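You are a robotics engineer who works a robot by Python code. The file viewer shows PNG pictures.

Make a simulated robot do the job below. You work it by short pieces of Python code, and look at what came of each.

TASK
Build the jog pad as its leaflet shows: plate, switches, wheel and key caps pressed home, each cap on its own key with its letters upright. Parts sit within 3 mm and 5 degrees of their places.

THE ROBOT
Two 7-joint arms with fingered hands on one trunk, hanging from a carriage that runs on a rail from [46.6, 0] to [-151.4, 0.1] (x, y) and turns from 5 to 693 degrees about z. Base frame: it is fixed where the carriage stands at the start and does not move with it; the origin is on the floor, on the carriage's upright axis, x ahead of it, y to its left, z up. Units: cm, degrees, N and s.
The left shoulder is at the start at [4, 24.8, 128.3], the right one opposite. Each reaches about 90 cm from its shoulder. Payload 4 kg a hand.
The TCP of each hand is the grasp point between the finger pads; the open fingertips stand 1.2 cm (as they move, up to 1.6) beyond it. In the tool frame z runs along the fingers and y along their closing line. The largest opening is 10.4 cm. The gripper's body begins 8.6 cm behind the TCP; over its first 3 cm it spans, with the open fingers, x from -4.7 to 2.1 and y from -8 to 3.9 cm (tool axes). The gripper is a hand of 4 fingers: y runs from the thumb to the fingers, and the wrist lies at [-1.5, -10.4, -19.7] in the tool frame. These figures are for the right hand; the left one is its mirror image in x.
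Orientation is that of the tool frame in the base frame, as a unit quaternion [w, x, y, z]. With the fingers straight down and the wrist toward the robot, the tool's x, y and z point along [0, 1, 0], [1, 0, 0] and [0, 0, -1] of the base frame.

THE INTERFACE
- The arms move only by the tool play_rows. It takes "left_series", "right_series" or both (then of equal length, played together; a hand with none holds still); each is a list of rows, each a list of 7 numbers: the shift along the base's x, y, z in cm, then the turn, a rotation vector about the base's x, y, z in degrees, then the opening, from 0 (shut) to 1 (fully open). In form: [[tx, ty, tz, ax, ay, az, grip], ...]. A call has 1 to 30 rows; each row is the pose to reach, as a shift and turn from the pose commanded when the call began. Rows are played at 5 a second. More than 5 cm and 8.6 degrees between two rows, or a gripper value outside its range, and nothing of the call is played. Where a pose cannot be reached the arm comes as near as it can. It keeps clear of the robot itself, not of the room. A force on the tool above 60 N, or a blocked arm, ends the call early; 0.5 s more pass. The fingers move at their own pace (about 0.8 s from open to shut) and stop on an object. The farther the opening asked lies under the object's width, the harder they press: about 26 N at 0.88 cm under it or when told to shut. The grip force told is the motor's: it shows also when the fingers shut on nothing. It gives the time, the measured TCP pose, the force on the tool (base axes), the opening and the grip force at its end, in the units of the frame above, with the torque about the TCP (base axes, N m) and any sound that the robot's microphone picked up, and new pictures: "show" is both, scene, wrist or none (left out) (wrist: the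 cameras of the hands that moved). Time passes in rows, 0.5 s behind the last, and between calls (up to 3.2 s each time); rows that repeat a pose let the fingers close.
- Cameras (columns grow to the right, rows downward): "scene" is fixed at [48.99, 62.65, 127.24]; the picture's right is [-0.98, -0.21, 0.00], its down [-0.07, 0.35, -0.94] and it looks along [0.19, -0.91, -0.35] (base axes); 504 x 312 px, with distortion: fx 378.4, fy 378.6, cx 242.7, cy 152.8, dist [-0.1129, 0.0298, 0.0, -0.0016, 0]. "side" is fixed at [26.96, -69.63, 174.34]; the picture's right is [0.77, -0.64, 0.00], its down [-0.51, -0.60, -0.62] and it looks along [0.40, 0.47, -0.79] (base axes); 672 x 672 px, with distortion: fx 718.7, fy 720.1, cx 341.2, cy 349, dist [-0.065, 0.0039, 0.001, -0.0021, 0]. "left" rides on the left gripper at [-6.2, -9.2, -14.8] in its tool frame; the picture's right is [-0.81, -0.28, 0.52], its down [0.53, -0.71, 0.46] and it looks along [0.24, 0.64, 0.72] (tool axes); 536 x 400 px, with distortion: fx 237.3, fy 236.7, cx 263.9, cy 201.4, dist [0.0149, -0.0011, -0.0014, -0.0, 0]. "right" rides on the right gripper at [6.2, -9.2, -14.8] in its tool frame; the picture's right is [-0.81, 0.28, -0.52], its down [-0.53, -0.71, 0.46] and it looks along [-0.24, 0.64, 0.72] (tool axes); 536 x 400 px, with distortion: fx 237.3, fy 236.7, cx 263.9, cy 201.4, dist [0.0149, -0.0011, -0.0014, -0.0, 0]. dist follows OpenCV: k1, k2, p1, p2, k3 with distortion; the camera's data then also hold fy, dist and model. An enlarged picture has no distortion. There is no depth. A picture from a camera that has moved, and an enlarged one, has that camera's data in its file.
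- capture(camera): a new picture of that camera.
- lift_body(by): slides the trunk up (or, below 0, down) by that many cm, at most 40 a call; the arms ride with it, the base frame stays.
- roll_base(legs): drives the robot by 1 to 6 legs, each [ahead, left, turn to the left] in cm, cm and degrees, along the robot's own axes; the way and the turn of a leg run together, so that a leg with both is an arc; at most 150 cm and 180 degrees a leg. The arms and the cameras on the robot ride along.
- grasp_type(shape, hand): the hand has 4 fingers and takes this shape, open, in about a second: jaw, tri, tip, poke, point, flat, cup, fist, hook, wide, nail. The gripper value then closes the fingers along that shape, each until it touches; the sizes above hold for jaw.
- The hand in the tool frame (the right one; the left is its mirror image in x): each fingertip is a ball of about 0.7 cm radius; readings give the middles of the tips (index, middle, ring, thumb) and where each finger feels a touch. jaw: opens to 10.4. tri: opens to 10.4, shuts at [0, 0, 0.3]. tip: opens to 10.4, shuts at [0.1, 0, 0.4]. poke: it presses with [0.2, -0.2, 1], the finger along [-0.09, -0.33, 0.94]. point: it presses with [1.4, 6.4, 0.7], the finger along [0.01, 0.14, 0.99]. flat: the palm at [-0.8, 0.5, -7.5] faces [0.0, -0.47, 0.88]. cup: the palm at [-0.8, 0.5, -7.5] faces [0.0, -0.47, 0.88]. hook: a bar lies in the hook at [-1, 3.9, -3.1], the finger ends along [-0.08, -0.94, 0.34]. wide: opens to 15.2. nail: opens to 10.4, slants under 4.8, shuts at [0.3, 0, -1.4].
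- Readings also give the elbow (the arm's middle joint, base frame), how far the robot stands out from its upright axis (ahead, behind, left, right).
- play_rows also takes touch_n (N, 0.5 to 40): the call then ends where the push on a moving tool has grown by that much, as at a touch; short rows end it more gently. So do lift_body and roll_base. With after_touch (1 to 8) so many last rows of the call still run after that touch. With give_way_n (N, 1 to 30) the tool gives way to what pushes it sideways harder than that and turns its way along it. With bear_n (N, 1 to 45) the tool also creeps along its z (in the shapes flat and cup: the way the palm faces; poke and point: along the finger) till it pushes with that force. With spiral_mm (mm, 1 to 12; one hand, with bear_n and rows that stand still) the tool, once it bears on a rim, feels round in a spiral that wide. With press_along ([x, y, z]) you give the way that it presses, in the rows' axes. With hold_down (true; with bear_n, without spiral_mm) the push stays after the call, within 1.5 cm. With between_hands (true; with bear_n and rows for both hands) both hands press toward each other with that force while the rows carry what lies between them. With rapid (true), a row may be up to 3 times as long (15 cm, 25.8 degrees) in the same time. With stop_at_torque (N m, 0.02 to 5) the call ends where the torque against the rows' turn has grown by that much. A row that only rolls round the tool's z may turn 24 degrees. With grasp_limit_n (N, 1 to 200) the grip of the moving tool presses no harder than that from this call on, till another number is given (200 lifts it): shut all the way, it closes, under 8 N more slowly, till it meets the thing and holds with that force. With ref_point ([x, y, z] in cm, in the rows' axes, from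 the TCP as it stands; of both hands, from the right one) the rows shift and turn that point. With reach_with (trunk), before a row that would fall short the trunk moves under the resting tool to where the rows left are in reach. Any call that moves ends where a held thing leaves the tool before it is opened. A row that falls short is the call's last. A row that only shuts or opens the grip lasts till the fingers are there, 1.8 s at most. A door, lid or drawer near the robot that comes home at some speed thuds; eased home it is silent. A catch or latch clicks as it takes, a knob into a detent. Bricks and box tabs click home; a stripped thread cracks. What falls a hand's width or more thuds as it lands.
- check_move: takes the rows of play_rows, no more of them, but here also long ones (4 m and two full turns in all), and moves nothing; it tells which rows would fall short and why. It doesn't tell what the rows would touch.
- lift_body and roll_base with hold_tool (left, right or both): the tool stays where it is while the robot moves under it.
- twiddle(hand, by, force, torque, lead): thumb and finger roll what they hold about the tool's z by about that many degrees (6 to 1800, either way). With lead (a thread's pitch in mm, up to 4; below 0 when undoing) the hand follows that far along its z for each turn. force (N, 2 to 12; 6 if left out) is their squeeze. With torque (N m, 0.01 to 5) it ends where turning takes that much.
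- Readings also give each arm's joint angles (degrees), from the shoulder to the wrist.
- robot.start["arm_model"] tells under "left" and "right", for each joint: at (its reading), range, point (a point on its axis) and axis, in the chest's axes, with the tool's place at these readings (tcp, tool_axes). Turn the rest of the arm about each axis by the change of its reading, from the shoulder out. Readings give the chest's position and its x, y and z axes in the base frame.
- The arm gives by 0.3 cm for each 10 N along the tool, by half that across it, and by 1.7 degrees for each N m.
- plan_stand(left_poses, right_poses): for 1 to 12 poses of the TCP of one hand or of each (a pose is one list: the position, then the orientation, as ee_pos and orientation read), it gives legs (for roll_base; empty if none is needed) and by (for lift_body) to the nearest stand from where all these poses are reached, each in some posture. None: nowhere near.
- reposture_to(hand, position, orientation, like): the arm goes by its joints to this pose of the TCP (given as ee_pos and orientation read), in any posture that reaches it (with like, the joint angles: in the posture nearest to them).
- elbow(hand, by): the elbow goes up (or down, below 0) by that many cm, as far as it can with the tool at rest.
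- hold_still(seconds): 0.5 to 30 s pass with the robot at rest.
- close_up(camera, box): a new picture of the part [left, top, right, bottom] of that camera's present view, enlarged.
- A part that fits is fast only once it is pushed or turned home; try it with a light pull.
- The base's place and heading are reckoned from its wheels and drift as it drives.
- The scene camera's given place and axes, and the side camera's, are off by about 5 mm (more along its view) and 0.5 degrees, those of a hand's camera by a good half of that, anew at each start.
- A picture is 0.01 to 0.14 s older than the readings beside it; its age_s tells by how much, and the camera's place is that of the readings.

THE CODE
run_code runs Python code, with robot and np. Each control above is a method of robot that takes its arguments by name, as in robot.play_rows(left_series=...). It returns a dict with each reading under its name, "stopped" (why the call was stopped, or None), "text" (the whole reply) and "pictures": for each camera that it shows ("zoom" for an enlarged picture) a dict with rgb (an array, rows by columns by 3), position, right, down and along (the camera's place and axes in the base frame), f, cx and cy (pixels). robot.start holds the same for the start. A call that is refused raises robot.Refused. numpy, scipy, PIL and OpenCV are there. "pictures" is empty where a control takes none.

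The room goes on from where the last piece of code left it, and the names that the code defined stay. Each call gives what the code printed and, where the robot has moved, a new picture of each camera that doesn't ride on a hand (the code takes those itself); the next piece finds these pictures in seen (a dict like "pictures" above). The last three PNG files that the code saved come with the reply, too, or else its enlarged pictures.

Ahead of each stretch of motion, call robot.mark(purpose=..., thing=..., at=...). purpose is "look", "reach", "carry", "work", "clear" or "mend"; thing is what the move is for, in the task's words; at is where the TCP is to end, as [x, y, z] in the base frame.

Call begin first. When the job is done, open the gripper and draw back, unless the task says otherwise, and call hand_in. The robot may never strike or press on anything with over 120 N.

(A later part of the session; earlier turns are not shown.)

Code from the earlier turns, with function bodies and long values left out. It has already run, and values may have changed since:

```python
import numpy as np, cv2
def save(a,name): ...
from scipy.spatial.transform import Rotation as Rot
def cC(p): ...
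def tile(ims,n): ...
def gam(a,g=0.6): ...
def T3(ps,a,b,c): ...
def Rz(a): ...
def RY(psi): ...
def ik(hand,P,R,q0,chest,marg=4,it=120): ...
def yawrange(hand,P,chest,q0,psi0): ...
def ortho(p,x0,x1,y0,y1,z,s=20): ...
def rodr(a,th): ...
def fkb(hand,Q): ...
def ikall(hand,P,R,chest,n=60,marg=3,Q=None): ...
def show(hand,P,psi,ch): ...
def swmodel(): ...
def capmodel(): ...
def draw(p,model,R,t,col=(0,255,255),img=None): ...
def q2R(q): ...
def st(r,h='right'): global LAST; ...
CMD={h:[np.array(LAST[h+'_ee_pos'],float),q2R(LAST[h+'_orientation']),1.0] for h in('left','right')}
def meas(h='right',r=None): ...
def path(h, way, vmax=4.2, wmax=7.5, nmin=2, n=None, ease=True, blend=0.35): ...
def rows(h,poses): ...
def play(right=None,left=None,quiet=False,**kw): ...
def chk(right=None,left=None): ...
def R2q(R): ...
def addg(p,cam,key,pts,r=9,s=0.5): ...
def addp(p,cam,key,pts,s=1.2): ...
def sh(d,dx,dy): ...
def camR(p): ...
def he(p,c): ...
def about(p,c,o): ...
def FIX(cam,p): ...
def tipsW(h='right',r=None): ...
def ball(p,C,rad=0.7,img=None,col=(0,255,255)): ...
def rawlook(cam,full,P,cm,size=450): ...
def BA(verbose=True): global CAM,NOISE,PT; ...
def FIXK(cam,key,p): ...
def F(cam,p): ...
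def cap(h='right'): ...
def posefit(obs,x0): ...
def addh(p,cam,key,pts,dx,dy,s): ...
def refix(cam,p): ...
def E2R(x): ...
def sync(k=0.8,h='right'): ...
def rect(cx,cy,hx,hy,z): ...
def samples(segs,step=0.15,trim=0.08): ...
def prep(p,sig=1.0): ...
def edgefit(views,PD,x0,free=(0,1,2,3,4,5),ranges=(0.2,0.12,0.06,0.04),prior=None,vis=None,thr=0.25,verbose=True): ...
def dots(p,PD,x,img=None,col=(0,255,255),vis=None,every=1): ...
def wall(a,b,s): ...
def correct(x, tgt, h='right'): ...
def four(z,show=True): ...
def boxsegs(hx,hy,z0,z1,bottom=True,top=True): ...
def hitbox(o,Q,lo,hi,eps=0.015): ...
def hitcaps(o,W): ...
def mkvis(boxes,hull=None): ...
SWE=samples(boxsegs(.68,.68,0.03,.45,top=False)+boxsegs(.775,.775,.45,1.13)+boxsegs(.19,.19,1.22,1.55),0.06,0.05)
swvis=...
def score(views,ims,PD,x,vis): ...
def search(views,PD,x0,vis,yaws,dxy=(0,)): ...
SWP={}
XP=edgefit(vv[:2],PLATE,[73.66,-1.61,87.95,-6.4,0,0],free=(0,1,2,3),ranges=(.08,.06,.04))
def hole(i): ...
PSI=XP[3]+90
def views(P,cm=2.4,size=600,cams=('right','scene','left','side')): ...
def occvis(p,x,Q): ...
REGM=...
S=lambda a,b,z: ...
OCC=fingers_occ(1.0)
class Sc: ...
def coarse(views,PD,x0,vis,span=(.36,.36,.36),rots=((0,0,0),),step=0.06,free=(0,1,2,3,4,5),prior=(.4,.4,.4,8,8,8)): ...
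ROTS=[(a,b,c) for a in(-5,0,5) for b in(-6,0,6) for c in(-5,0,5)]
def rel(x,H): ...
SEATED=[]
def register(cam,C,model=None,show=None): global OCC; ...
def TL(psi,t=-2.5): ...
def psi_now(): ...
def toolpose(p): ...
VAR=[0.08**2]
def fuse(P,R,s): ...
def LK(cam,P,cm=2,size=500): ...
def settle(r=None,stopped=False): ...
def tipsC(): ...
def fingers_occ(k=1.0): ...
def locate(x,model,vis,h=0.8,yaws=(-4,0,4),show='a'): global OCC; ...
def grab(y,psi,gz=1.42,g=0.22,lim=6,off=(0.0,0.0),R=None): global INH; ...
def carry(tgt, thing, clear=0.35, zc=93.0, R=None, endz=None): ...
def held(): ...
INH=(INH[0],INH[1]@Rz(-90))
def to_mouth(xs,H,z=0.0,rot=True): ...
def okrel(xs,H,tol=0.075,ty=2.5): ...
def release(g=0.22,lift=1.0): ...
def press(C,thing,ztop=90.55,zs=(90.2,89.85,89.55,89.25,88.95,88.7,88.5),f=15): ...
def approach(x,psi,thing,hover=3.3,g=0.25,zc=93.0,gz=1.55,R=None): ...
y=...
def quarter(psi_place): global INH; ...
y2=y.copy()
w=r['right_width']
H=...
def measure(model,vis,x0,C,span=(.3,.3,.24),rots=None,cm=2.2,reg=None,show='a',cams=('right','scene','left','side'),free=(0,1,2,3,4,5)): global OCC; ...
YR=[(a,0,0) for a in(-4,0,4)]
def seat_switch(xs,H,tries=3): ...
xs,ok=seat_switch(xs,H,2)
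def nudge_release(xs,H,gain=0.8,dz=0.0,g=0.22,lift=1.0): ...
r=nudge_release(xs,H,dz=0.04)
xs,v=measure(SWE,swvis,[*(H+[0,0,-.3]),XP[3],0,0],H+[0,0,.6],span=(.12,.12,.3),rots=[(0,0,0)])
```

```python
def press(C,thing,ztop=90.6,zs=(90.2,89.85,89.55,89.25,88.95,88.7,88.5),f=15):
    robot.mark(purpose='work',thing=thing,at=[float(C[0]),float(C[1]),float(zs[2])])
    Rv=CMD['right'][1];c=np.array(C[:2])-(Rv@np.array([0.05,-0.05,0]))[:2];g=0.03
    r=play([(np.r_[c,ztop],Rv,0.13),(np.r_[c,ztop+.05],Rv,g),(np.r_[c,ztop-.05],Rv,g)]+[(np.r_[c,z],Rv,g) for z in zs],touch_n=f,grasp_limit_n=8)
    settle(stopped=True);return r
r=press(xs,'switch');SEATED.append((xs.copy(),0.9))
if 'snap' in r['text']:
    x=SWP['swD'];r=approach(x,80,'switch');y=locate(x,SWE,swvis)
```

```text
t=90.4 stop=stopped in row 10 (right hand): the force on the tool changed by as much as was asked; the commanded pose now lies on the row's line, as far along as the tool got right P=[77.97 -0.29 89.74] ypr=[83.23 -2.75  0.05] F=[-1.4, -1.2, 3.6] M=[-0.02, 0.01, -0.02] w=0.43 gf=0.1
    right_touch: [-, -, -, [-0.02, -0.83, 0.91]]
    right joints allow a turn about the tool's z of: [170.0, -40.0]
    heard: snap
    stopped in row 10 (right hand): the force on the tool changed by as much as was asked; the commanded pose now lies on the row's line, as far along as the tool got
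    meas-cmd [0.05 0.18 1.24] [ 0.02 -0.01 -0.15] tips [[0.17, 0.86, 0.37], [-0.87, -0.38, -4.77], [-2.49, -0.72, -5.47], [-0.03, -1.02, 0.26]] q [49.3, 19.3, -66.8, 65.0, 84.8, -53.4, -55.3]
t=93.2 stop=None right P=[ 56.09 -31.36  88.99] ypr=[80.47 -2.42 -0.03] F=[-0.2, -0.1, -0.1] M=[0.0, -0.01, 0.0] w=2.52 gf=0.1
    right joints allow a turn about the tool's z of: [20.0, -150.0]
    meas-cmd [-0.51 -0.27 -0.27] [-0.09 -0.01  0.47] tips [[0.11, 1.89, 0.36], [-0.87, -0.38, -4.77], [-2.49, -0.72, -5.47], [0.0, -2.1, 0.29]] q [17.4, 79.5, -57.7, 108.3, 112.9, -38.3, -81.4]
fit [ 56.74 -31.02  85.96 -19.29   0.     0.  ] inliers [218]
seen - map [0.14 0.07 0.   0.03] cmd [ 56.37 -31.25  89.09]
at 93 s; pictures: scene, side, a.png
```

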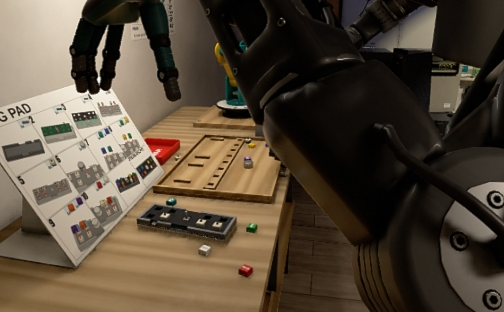

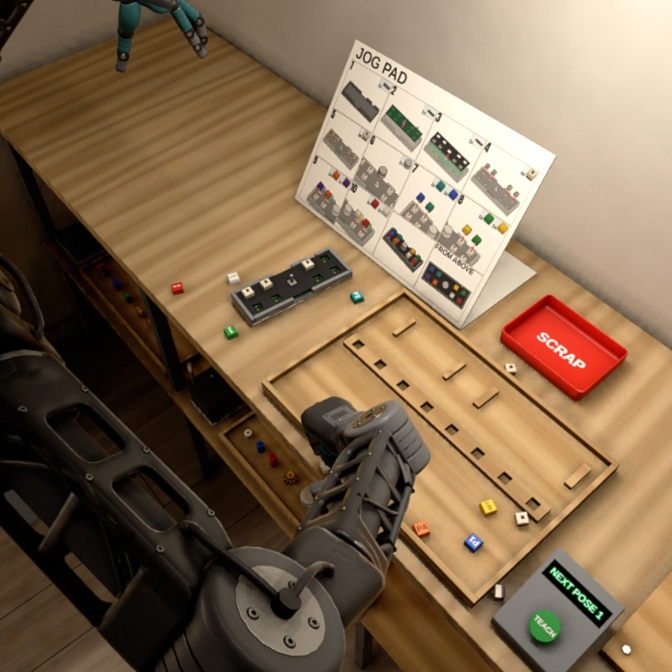

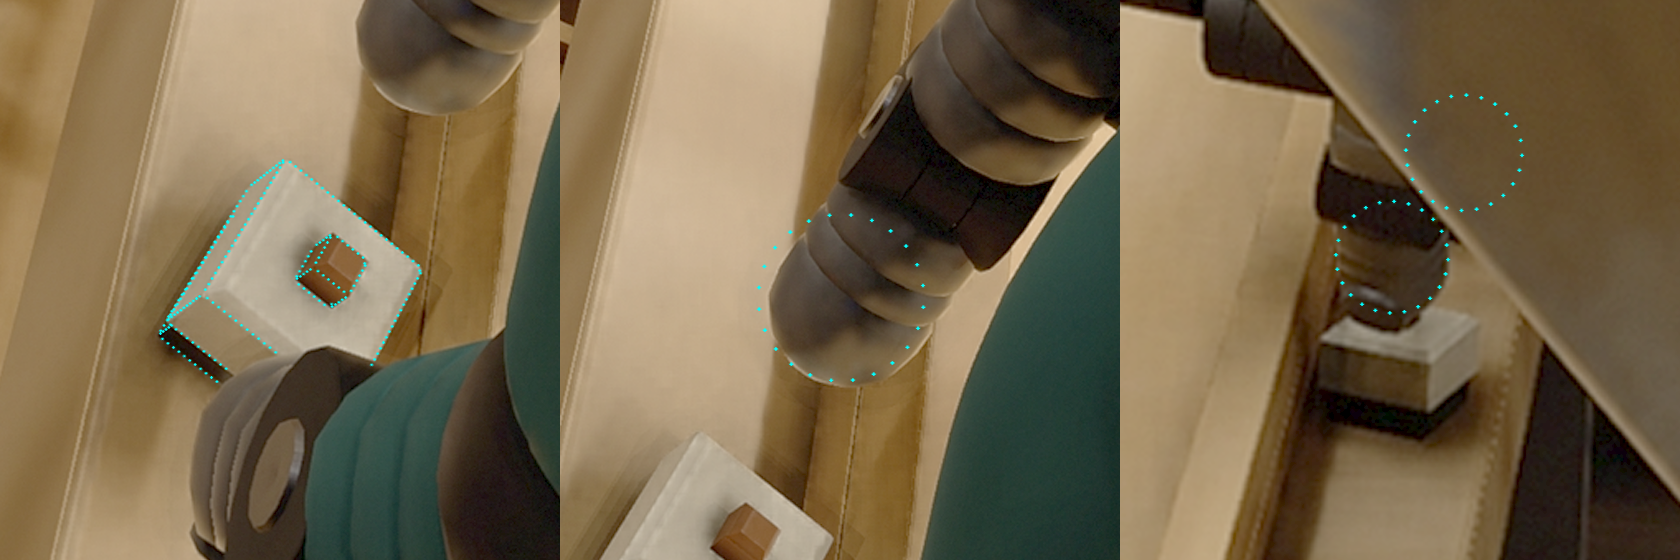

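```python
def pick_carry(y,psi,i,gz=1.55,g=0.21,off=(0,0),psi_place=None):
    global INH,H
    y2=np.array(y,float);y2[3]=psi-90
    r=grab(y2,psi,gz=gz,g=g,off=off)
    INH=(np.array([INH[0][0],-0.04,gz-0.1]),INH[1])
    save(gam(LK('right',y2[:3]+[0,0,.9],2.4,600)['rgb'],.55),'b')
    if not 0.7<r['right_width']<1.6: print('CHECK GRIP');return None
    quarter(PSI if psi_place is None else psi_place);H=hole(i)
    r=carry([*H,XP[3],0,0],'switch',clear=0.45)
    xs,v=measure(SWE,swvis,held(),H+[0,0,1]);rel(xs,H);print('below TCP',CMD['right'][0][2]-xs[2])
    return xs
xs=pick_carry(y+[-0.13,-0.05,0,0,0,0],80,3)
```

```text
t=95.3 stop=None right P=[ 56.66 -31.19  87.64] ypr=[79.9  -2.42 -0.02] F=[-0.7, -0.2, 0.2] M=[0.01, -0.02, -0.01] w=1.38 gf=6.3
    right_touch: [[0.08, 0.77, 0.41], -, -, [0.01, -0.84, 0.32]]
    right joints allow a turn about the tool's z of: [20.0, -150.0]
    meas-cmd [-0.01 -0.11  0.13] [-0.08 -0.   -0.1 ] tips [[0.18, 1.28, 0.3], [-0.84, -0.41, -4.93], [-2.51, -0.73, -5.71], [0.07, -1.29, 0.17]] q [17.3, 76.9, -58.1, 105.8, 111.5, -38.1, -81.3]
t=98.8 stop=None right P=[81.32 -1.   89.59] ypr=[83.35 -2.07  0.01] F=[-0.8, -0.3, -0.9] M=[0.02, -0.03, -0.01] w=0.88 gf=5.8
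    right_touch: [[0.17, 0.86, 0.36], -, -, [0.03, -0.62, 0.25]]
    right joints allow a turn about the tool's z of: [160.0, -20.0]
    meas-cmd [ 0.09 -0.04 -0.24] [-0.43  0.06  0.  ] tips [[0.15, 1.3, 0.49], [-0.77, -0.23, -5.85], [-2.46, -0.41, -6.61], [0.01, -1.22, 0.34]] q [52.0, 14.0, -64.2, 53.3, 86.6, -56.1, -62.3]
right reg [ 0.07 -0.07  0.05 -0.25]; left [ 0.04 -0.  ]; fit [81.37 -0.96 88.12 -9.61 -0.71 -1.31] inliers [177, 134, 181, 11]
rel [ 0.2  -0.01  0.19] yaw -3.0 pitch -0.7 roll -1.3
below TCP 1.6078450729809788
at 99 s; pictures: scene, side, b.png, a.png
```

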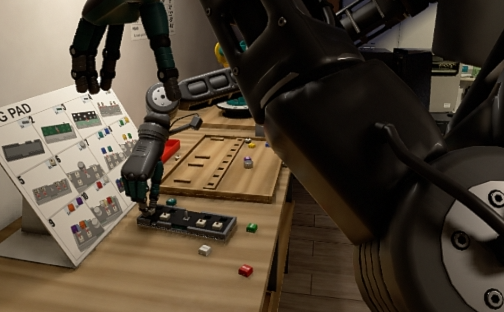

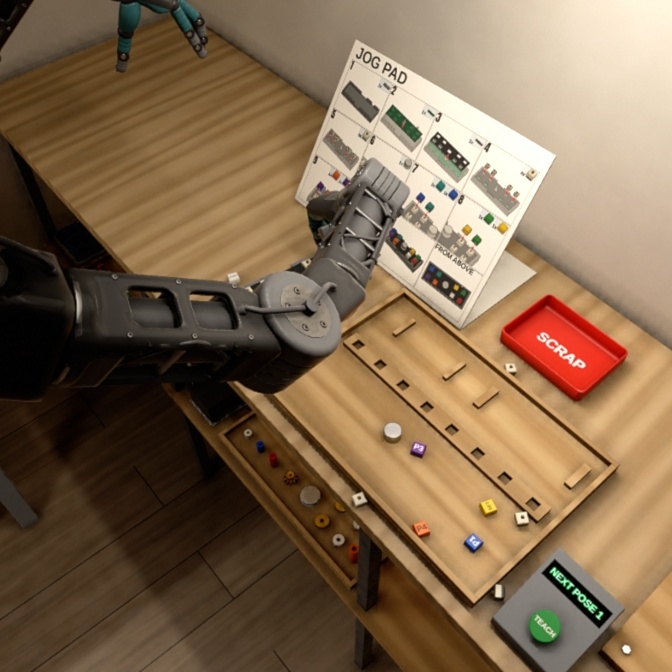

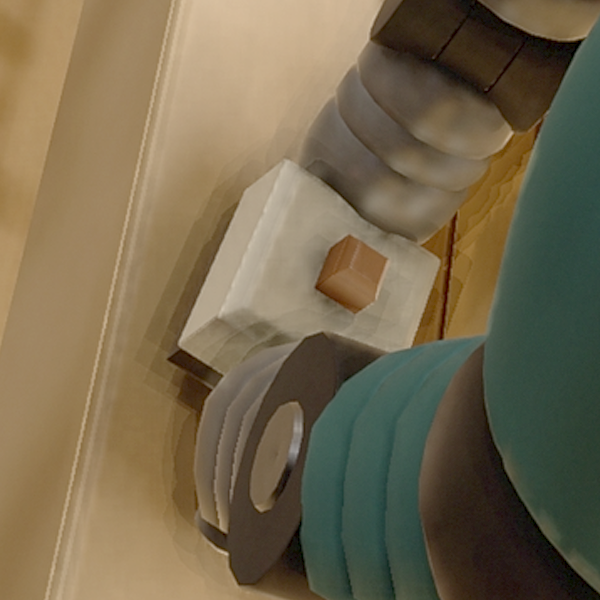

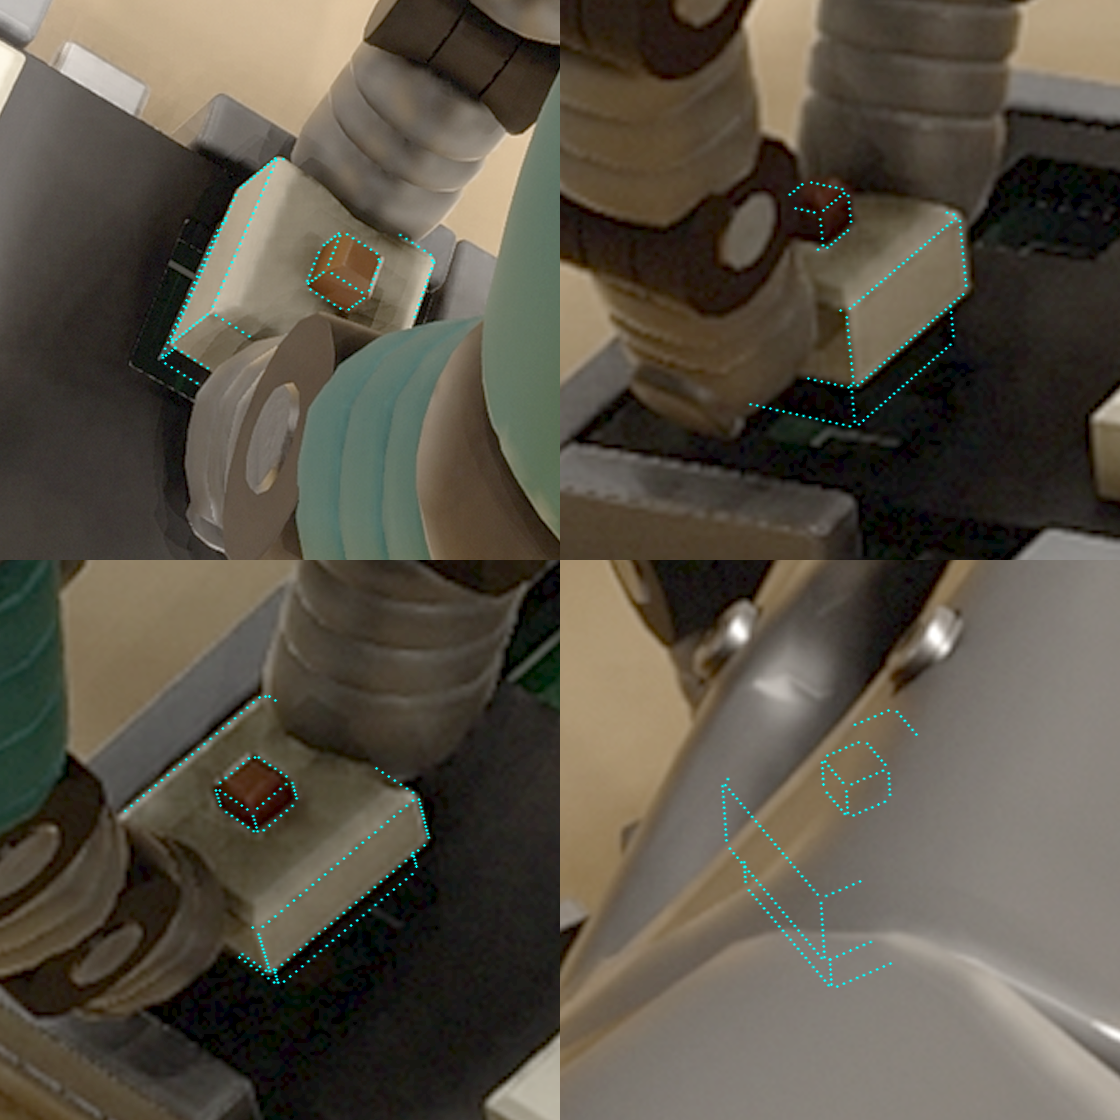

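```python
def seat_switch(xs,H,cams=('right','scene','left','side')):
    for k in range(3):
        tg=to_mouth(xs,H,0.02 if k==0 else max(-0.03,xs[2]-H[2]-0.1),rot=max(abs(xs[3]-XP[3]),abs(xs[4])/2,abs(xs[5])/2)>1.2)
        xs,v=measure(SWE,swvis,tg,H+[0,0,.7],span=(.18,.18,.18),rots=YR,show='b',cams=cams);rel(xs,H)
        if okrel(xs,H,0.06): release()
        elif okrel(xs,H,0.13): nudge_release(xs,H,dz=float(np.clip(H[2]+0.02-xs[2],-0.08,0.0)))
        else: continue
        xs,v=measure(SWE,swvis,[*(H+[0,0,-.3]),XP[3],0,0],H+[0,0,.6],span=(.12,.12,.3),rots=[(0,0,0)],cams=cams);rel(xs,H)
        return xs,xs[2]-H[2]<-0.35
    return xs,False
xs,ok=seat_switch(xs,H,('right','scene','left'));print(ok)
```

```text
t=99.8 stop=None right P=[81.15 -0.96 89.58] ypr=[85.97 -3.65  0.47] F=[0.6, -0.5, 0.3] M=[-0.03, 0.01, -0.01] w=0.88 gf=5.6
    right_touch: [[0.08, 0.8, 0.39], -, -, [-0.05, -0.69, 0.28]]
    right joints allow a turn about the tool's z of: [170.0, -20.0]
    meas-cmd [-0.09  0.11  0.03] [ 0.03 -0.19 -0.31] tips [[0.15, 1.3, 0.49], [-0.77, -0.23, -5.85], [-2.46, -0.41, -6.61], [0.01, -1.22, 0.34]] q [51.6, 13.3, -62.8, 51.3, 89.1, -57.9, -67.4]
right reg [-0.14  0.11  0.09 -0.36]; left [ 0.03 -0.01]; fit [81.03 -0.83 88.03 -6.55 -0.19  0.85] inliers [178, 136, 167]
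rel [-0.15  0.09  0.1 ] yaw 0.1 pitch -0.2 roll 0.9
t=100.6 stop=None right P=[81.38 -0.92 89.63] ypr=[85.97 -3.65  0.47] F=[-1.0, 0.3, 0.8] M=[0.02, -0.01, -0.01] w=0.88 gf=6.3
    right_touch: [[0.08, 0.85, 0.41], -, -, [0.01, -0.76, 0.28]]
    right joints allow a turn about the tool's z of: [170.0, -20.0]
    meas-cmd [0.15 0.17 0.09] [ 0.03 -0.19 -0.31] tips [[0.15, 1.3, 0.49], [-0.77, -0.23, -5.85], [-2.46, -0.41, -6.61], [0.01, -1.22, 0.34]] q [51.8, 12.9, -62.7, 50.5, 89.2, -58.1, -67.8]
right reg [ 0.1   0.16  0.15 -0.4 ]; left [ 0.02 -0.01]; fit [81.27 -0.8  88.08 -6.43 -0.39  1.25] inliers [178, 122, 175]
rel [0.08 0.15 0.15] yaw 0.2 pitch -0.4 roll 1.2
t=101.5 stop=None right P=[81.15 -1.14 89.47] ypr=[85.97 -3.65  0.47] F=[0.1, 0.8, -0.3] M=[0.0, 0.02, -0.02] w=0.88 gf=6.2
    right_touch: [[0.08, 0.96, 0.47], -, -, [-0.07, -0.75, 0.3]]
    right joints allow a turn about the tool's z of: [170.0, -20.0]
    meas-cmd [-0.08 -0.04 -0.12] [ 0.03 -0.19 -0.31] tips [[0.15, 1.3, 0.49], [-0.77, -0.23, -5.85], [-2.46, -0.41, -6.61], [0.01, -1.22, 0.34]] q [51.5, 13.4, -62.7, 51.3, 89.2, -58.0, -67.6]
right reg [-0.09 -0.05 -0.01 -0.42]; left [ 0.02 -0.01]; fit [81.09 -1.   87.97 -6.31 -0.67  1.33] inliers [174, 125, 177]
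rel [-0.08 -0.08  0.04] yaw 0.3 pitch -0.7 roll 1.3
t=103.7 stop=None right P=[81.21 -0.96 90.34] ypr=[85.86 -3.65  0.48] F=[-0.7, -0.5, -0.3] M=[0.0, 0.03, -0.02] w=2.41 gf=0.1
    right joints allow a turn about the tool's z of: [170.0, -20.0]
    meas-cmd [ 0.01  0.16 -0.23] [ 0.03 -0.19 -0.42] tips [[-0.02, 1.87, 0.41], [-0.83, -0.41, -4.7], [-2.58, -0.72, -5.58], [0.03, -1.95, 0.32]] q [51.9, 14.0, -62.6, 52.7, 88.8, -58.5, -66.3]
right reg [ 0.04  0.01 -0.08 -0.38]; left [ 0.03 -0.02]; fit [81.23 -0.9  87.5  -6.93 -0.95 -0.36] inliers [211, 208, 219]
rel [ 0.05  0.03 -0.43] yaw -0.3 pitch -0.9 roll -0.4
True
at 104 s; pictures: scene, side, b.png, a.png
```

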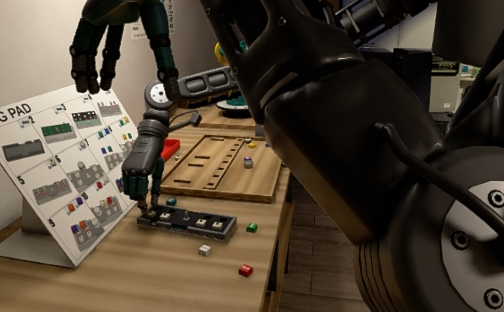

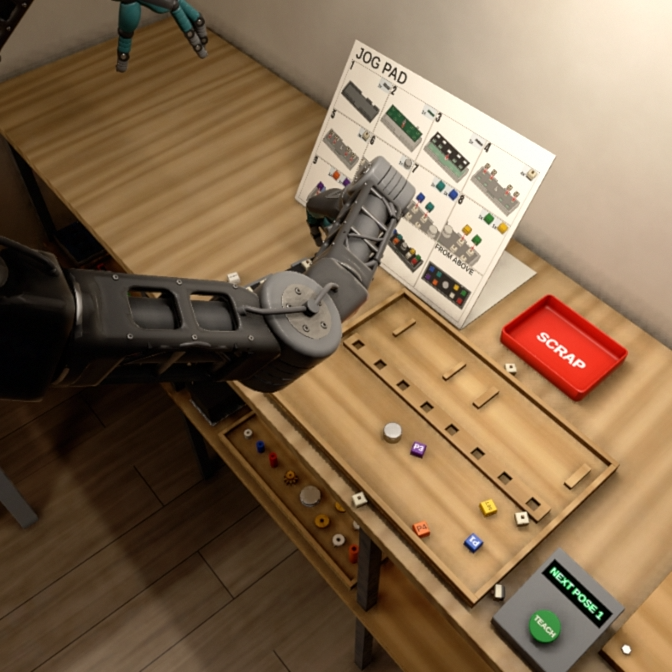

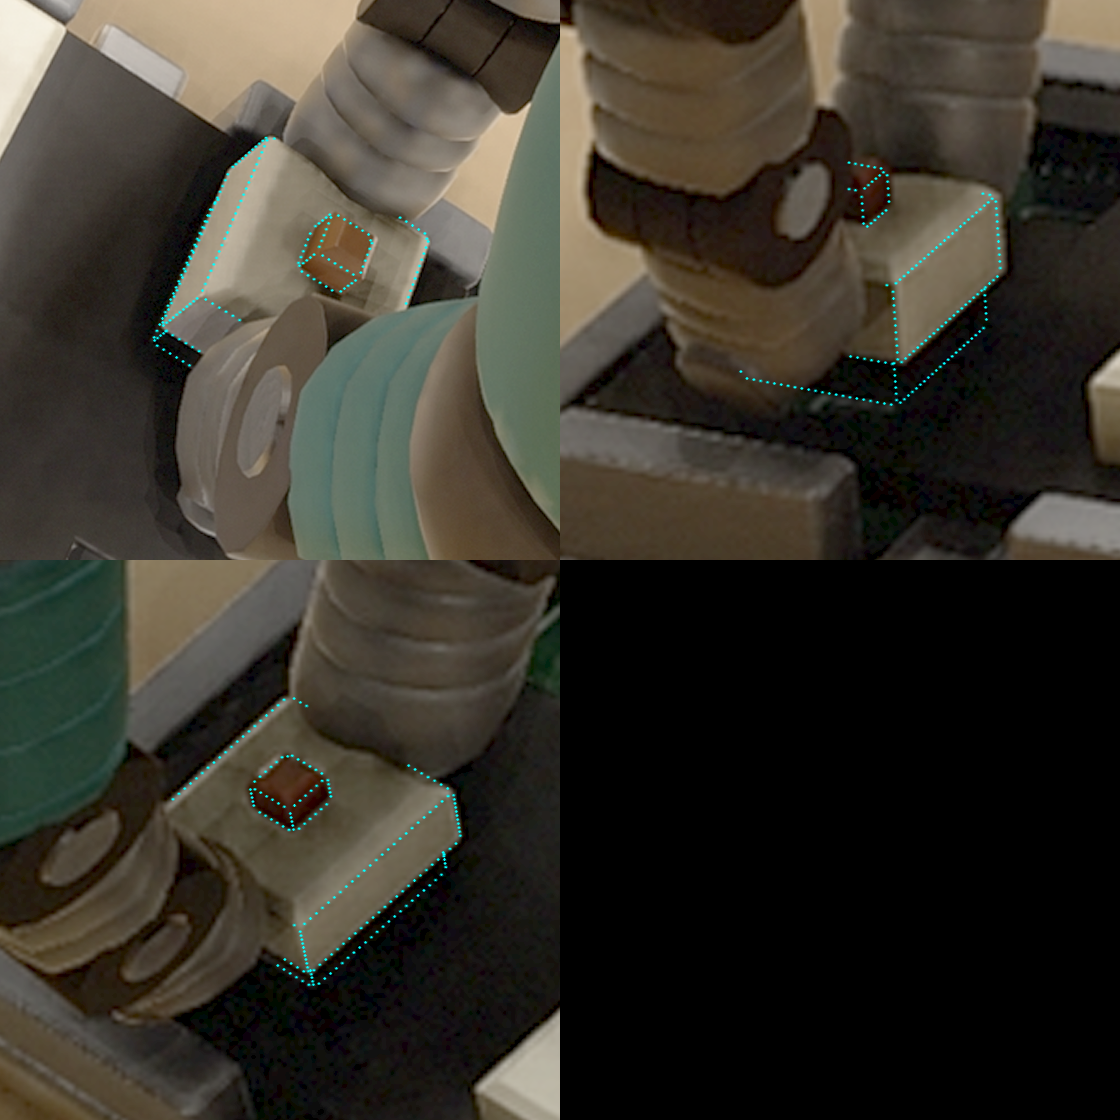

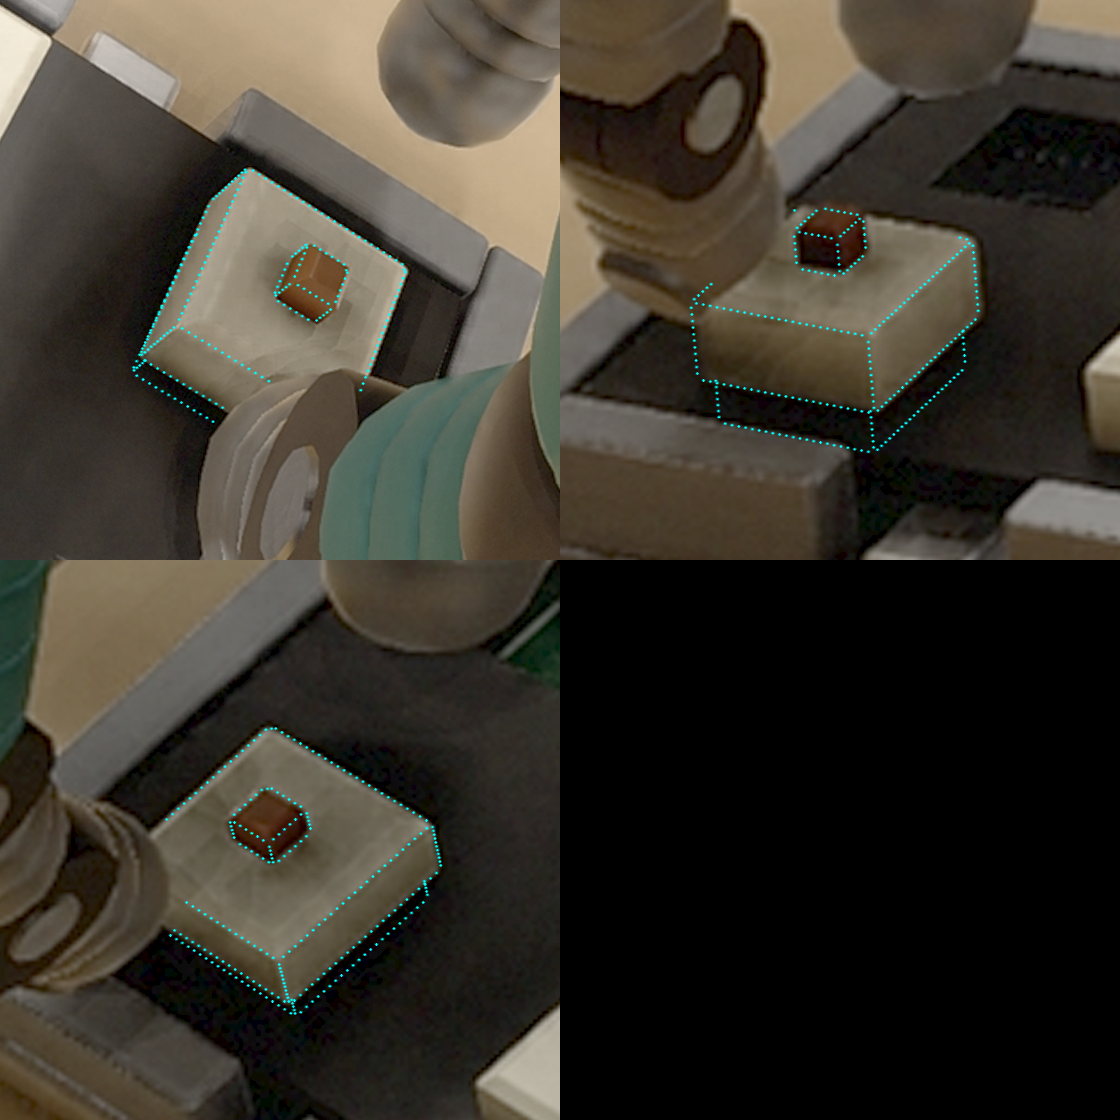

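```python
def damp(d):
    n=np.linalg.norm(d[:2]);k=max(0.6,(n-0.1)/max(n,1e-6));return np.r_[d[:2]*k,d[2]]
def to_mouth(xs,H,z=0.0,rot=True):
    tg=np.array([*(H+Rz(XP[3])@np.array([0.02,0.025,z])),*([XP[3],0,0] if rot else xs[3:])])
    t2=tg.copy();t2[:3]=xs[:3]+damp(tg[:3]-xs[:3])
    Pt,Rt=correct(xs,t2);dz=max(0,xs[2]-tg[2])
    r=play([(Pt+[0,0,f*dz],Rt,0.0) for f in((0.7,0.3,0.0) if dz>0.2 else (0.5,0.0))]);return tg
def okrel(xs,H,tol=0.075,ty=2.5): 
    d=(xs[:3]-H)@Rz(XP[3]);return abs(d[0]-0.02)<tol and abs(d[1]-0.025)<tol and abs(xs[3]-XP[3])<ty and d[2]<0.18
def nudge_release(xs,H,gain=0.6,dz=0.0,g=0.22,lift=1.0):
    d=(H+Rz(XP[3])@np.array([0.02,0.025,0])-xs[:3])*gain;d[2]=dz
    P0,R0_,_=CMD['right'];P1=P0+d
    return play([(P1,R0_,0.0),(P1,R0_,0.0),(P1,R0_,0.14),(P1,R0_,g-0.02),(P1+[0,0,0.3],R0_,g),(P1+[0,0,lift],R0_,g)])
def seat_switch(xs,H,cams=('right','scene','left','side'),g=0.19):
    for k in range(3):
        tg=to_mouth(xs,H,-0.02 if k==0 else max(-0.05,xs[2]-H[2]-0.12),rot=max(abs(xs[3]-XP[3]),abs(xs[4])/2,abs(xs[5])/2)>1.2)
        xs,v=measure(SWE,swvis,tg,H+[0,0,.7],span=(.18,.18,.18),rots=YR,show='b',cams=cams);rel(xs,H)
        if okrel(xs,H,0.065) and xs[2]-H[2]<0.1: release(g)
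        elif okrel(xs,H,0.14): nudge_release(xs,H,dz=float(np.clip(H[2]+0.02-xs[2],-0.1,0.0)),g=g)
        else: continue
        xs,v=measure(SWE,swvis,[*(H+[0,0,-.3]),XP[3],0,0],H+[0,0,.6],span=(.12,.12,.3),rots=[(0,0,0)],cams=cams);rel(xs,H)
        return xs,xs[2]-H[2]<-0.35
    return xs,False
r=press(xs,'switch');SEATED.append((xs.copy(),0.9))
if 'snap' in r['text']:
    x=SWP['swE'];r=approach(x,81,'switch');y=locate(x,SWE,swvis)
```

```text
t=106.8 stop=stopped in row 9 (right hand): the force on the tool changed by as much as was asked; the commanded pose now lies on the row's line, as far along as the tool got right P=[81.26 -0.61 89.89] ypr=[85.97 -3.54  0.47] F=[-0.5, 0.6, 2.7] M=[-0.01, 0.02, -0.03] w=0.5 gf=0.0
    right_touch: [-, -, -, [-0.02, -0.81, 1.02]]
    right joints allow a turn about the tool's z of: [170.0, -20.0]
    heard: snap
    stopped in row 9 (right hand): the force on the tool changed by as much as was asked; the commanded pose now lies on the row's line, as far along as the tool got
    meas-cmd [-0.02  0.25  1.39] [-0.08 -0.19 -0.31] tips [[0.11, 0.88, 0.32], [-0.91, -0.35, -4.7], [-2.58, -0.72, -5.58], [-0.07, -1.01, 0.28]] q [51.7, 12.7, -62.2, 50.8, 88.4, -58.4, -67.2]
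t=109.8 stop=None right P=[ 56.62 -37.85  89.36] ypr=[81.17 -2.65 -0.03] F=[-0.5, -0.2, -0.1] M=[0.0, -0.02, 0.03] w=2.46 gf=0.1
    right joints allow a turn about the tool's z of: [40.0, -130.0]
    meas-cmd [-0.06 -0.07  0.1 ] [ 0.14 -0.05  0.17] tips [[-0.02, 2.08, 0.41], [-0.91, -0.35, -4.7], [-2.58, -0.72, -5.58], [0.09, -2.09, 0.29]] q [11.4, 82.2, -50.8, 100.7, 124.1, -44.5, -95.4]
fit [ 56.82 -37.8   85.96 -17.4    0.     0.  ] inliers [210]
seen - map [ 0.14 -0.02  0.   -0.16] cmd [ 56.7  -37.82  89.26]
at 110 s; pictures: scene, side, a.png
```

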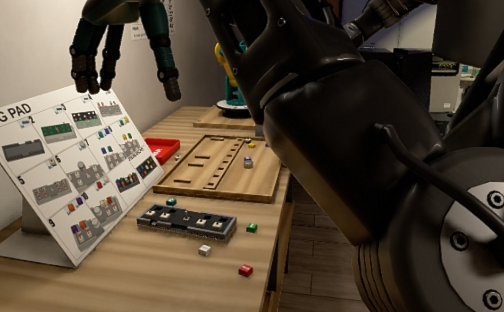

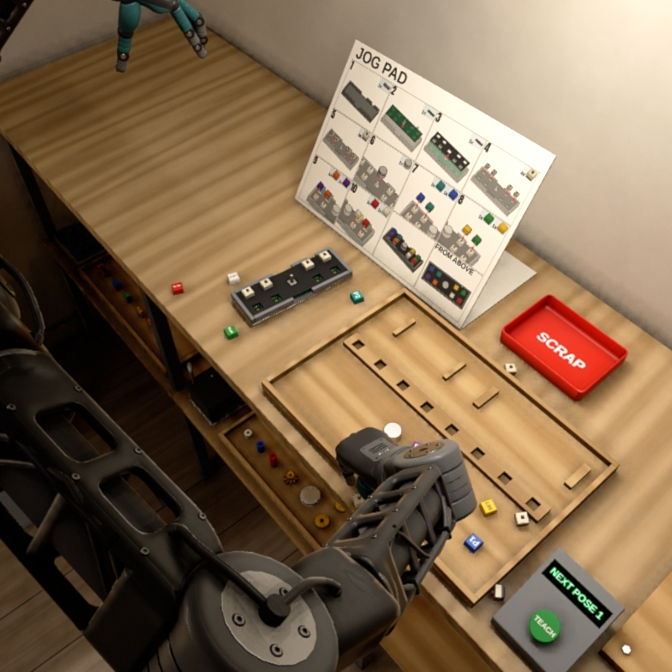

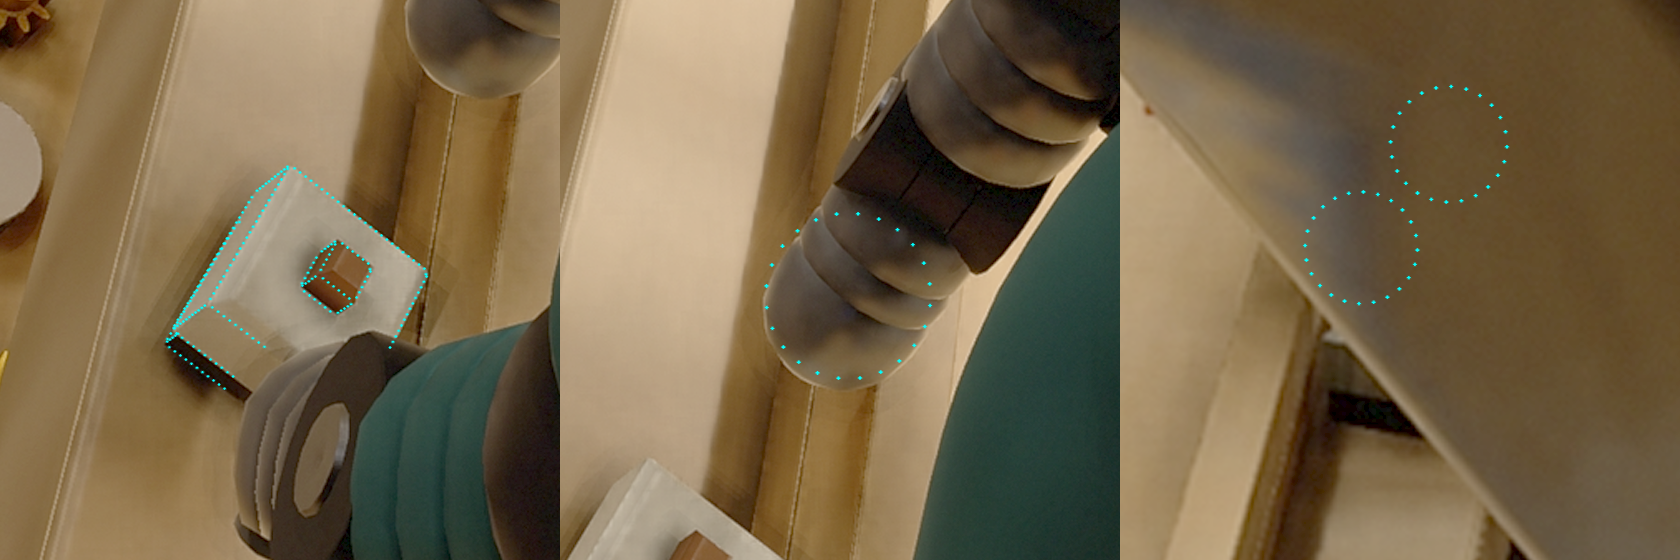

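```python
def pick_carry(y,psi,i,gz=1.47,g=0.21,off=(0,0),psi_place=None,bias=-0.1,cams=('right','scene','left','side')):
    global INH,H
    y2=np.array(y,float);y2[3]=psi-90
    r=grab(y2,psi,gz=gz,g=g,off=off)
    INH=(np.array([INH[0][0],-0.02,gz]),INH[1])
    save(gam(LK('right',y2[:3]+[0,0,.9],2.4,600)['rgb'],.55),'b')
    if not 0.7<r['right_width']<1.6: print('CHECK GRIP');return None
    quarter(PSI if psi_place is None else psi_place);H=hole(i)
    r=carry([*(H+Rz(XP[3])@np.array([0,bias,0])),XP[3],0,0],'switch',clear=0.45)
    xs,v=measure(SWE,swvis,held(),H+[0,0,1],cams=cams);rel(xs,H);print('below TCP',CMD['right'][0][2]-xs[2])
    return xs
xs=pick_carry(y+[-0.15,0,0,0,0,0],82,4)
```

```text
t=112.0 stop=None right P=[ 56.54 -37.92  87.44] ypr=[82.31 -2.51  0.17] F=[-0.3, 0.5, -0.1] M=[0.01, -0.02, -0.02] w=1.15 gf=6.3
    right_touch: [[0.1, 0.71, 0.36], -, -, [-0.14, -0.85, 0.28]]
    right joints allow a turn about the tool's z of: [40.0, -130.0]
    meas-cmd [-0.19 -0.11  0.01] [0.04 0.17 0.32] tips [[0.05, 1.17, 0.36], [-0.82, -0.3, -5.21], [-2.53, -0.67, -5.98], [0.0, -1.37, 0.3]] q [11.3, 79.4, -51.2, 97.8, 122.6, -45.4, -96.8]
t=115.2 stop=None right P=[65.92 -2.47 89.86] ypr=[83.23 -2.27  0.36] F=[-0.5, -0.9, -0.5] M=[0.02, 0.01, 0.0] w=1.14 gf=5.9
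    right_touch: [[0.19, 0.78, 0.4], -, -, [0.03, -0.77, 0.33]]
    right joints allow a turn about the tool's z of: [150.0, -160.0]
    meas-cmd [-0.27  0.06  0.01] [-0.18  0.39 -0.1 ] tips [[0.05, 1.17, 0.36], [-0.76, -0.19, -5.92], [-2.48, -0.41, -6.57], [0.0, -1.37, 0.3]] q [35.3, 33.9, -63.4, 96.0, 69.9, -52.8, -38.6]
right reg [-0.07 -0.01 -0.07 -0.12]; left [0.02 0.  ]; fit [ 66.1   -2.53  88.33 -10.52   0.32  -1.  ] inliers [170, 111, 64, 128]
rel [-0.02 -0.15  0.4 ] yaw -3.9 pitch 0.3 roll -1.0
below TCP 1.4126078285465837
at 115 s; pictures: scene, side, b.png, a.png
```

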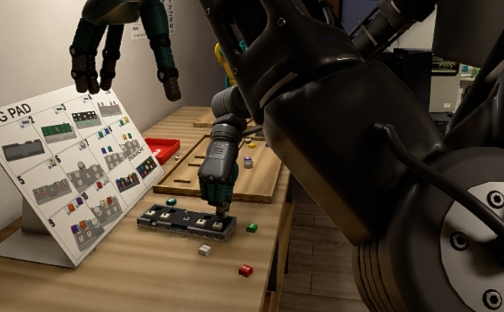

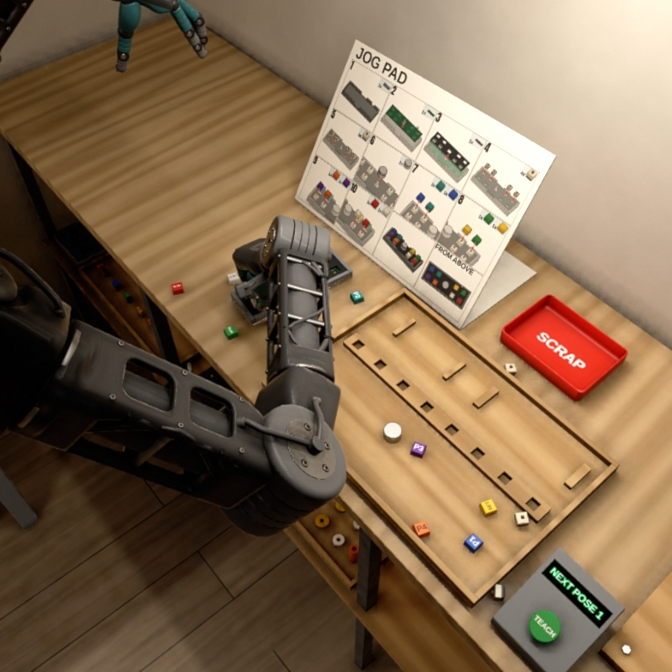

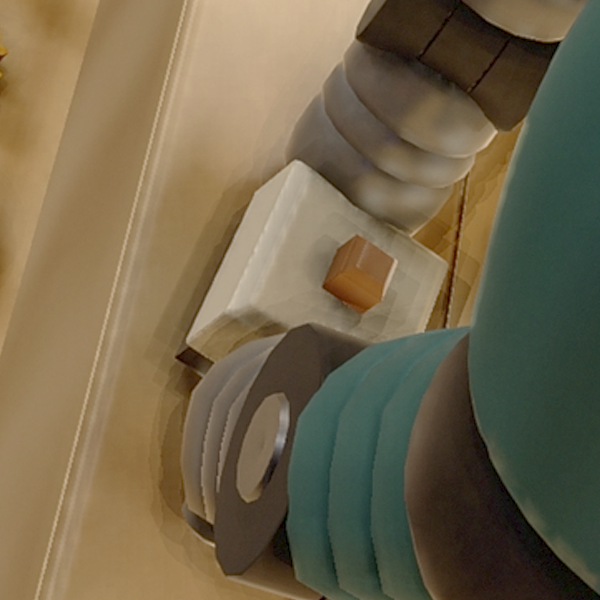

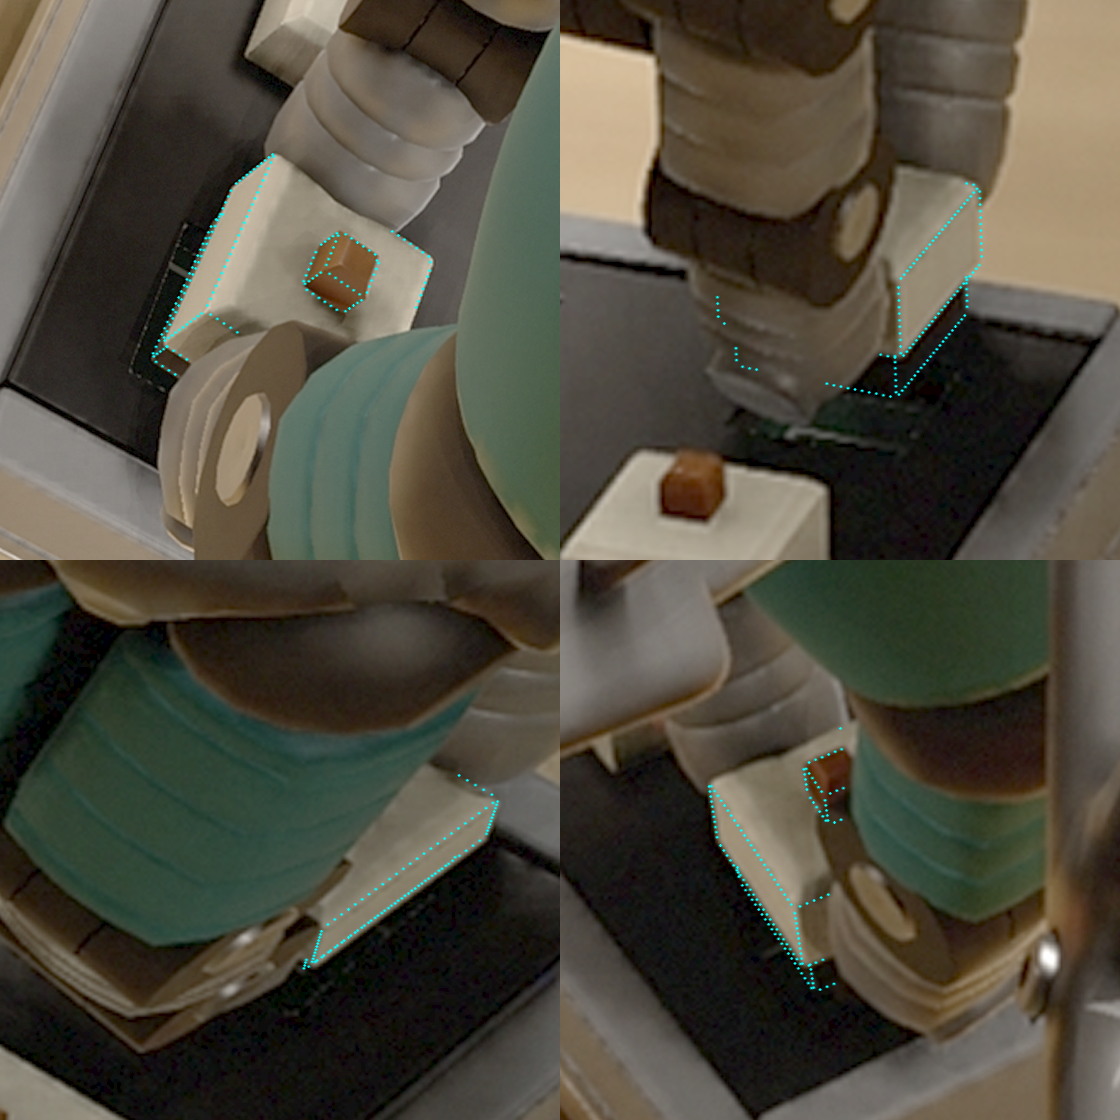

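```python
xs,ok=seat_switch(xs,H);print(ok)
```

```text
t=116.0 stop=None right P=[66.09 -2.49 89.4 ] ypr=[87.02 -3.21 -0.15] F=[-0.3, 0.3, 0.7] M=[-0.02, 0.02, -0.02] w=1.14 gf=6.5
    right_touch: [[0.07, 0.83, 0.4], -, -, [0.05, -0.72, 0.37]]
    right joints allow a turn about the tool's z of: [150.0, -150.0]
    meas-cmd [ 0.03 -0.07  0.08] [-0.16  0.04 -0.11] tips [[0.05, 1.17, 0.36], [-0.76, -0.19, -5.92], [-2.48, -0.41, -6.57], [0.0, -1.37, 0.3]] q [35.6, 33.5, -63.5, 94.2, 73.6, -53.2, -45.2]
right reg [-0.01 -0.1   0.11 -0.03]; left [ 0.02 -0.01]; fit [66.14 -2.52 88.02 -6.33 -0.85  0.4 ] inliers [165, 121, 48, 127]
rel [ 0.02 -0.14  0.09] yaw 0.3 pitch -0.8 roll 0.4
t=116.5 stop=None right P=[66.06 -2.31 89.41] ypr=[87.02 -3.21 -0.15] F=[-0.2, 0.3, 0.9] M=[-0.05, -0.02, -0.01] w=1.15 gf=5.7
    right_touch: [[0.15, 0.86, 0.48], -, -, [-0.02, -0.9, 0.38]]
    right joints allow a turn about the tool's z of: [150.0, -150.0]
    meas-cmd [-0.    0.11  0.1 ] [-0.16  0.04 -0.11] tips [[0.05, 1.17, 0.36], [-0.76, -0.19, -5.92], [-2.48, -0.41, -6.57], [0.0, -1.37, 0.3]] q [35.7, 33.2, -63.5, 93.8, 73.6, -53.2, -45.2]
right reg [ 0.09  0.05  0.06 -0.06]; left [ 0.01 -0.01]; fit [66.25 -2.37 87.95 -6.6  -0.8  -0.52] inliers [168, 122, 44, 127]
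rel [0.1  0.02 0.02] yaw 0.1 pitch -0.8 roll -0.5
t=118.3 stop=None right P=[65.96 -2.33 90.27] ypr=[87.02 -3.21 -0.15] F=[0.0, -1.0, 0.3] M=[0.0, -0.01, 0.0] w=1.98 gf=0.1
    right joints allow a turn about the tool's z of: [150.0, -150.0]
    meas-cmd [-0.14  0.02 -0.09] [-0.16  0.04 -0.11] tips [[0.01, 1.74, 0.4], [-0.82, -0.28, -5.18], [-2.51, -0.6, -5.78], [-0.04, -1.74, 0.27]] q [36.8, 33.9, -64.3, 95.1, 73.9, -53.3, -43.9]
right reg [-0.04 -0.02 -0.06 -0.06]; left [ 0.01 -0.  ]; fit [66.11 -2.36 87.5  -7.11  0.19  0.14] inliers [205, 141, 70, 165]
rel [-0.04  0.02 -0.43] yaw -0.5 pitch 0.2 roll 0.1
True
at 118 s; pictures: scene, side, b.png, a.png
```

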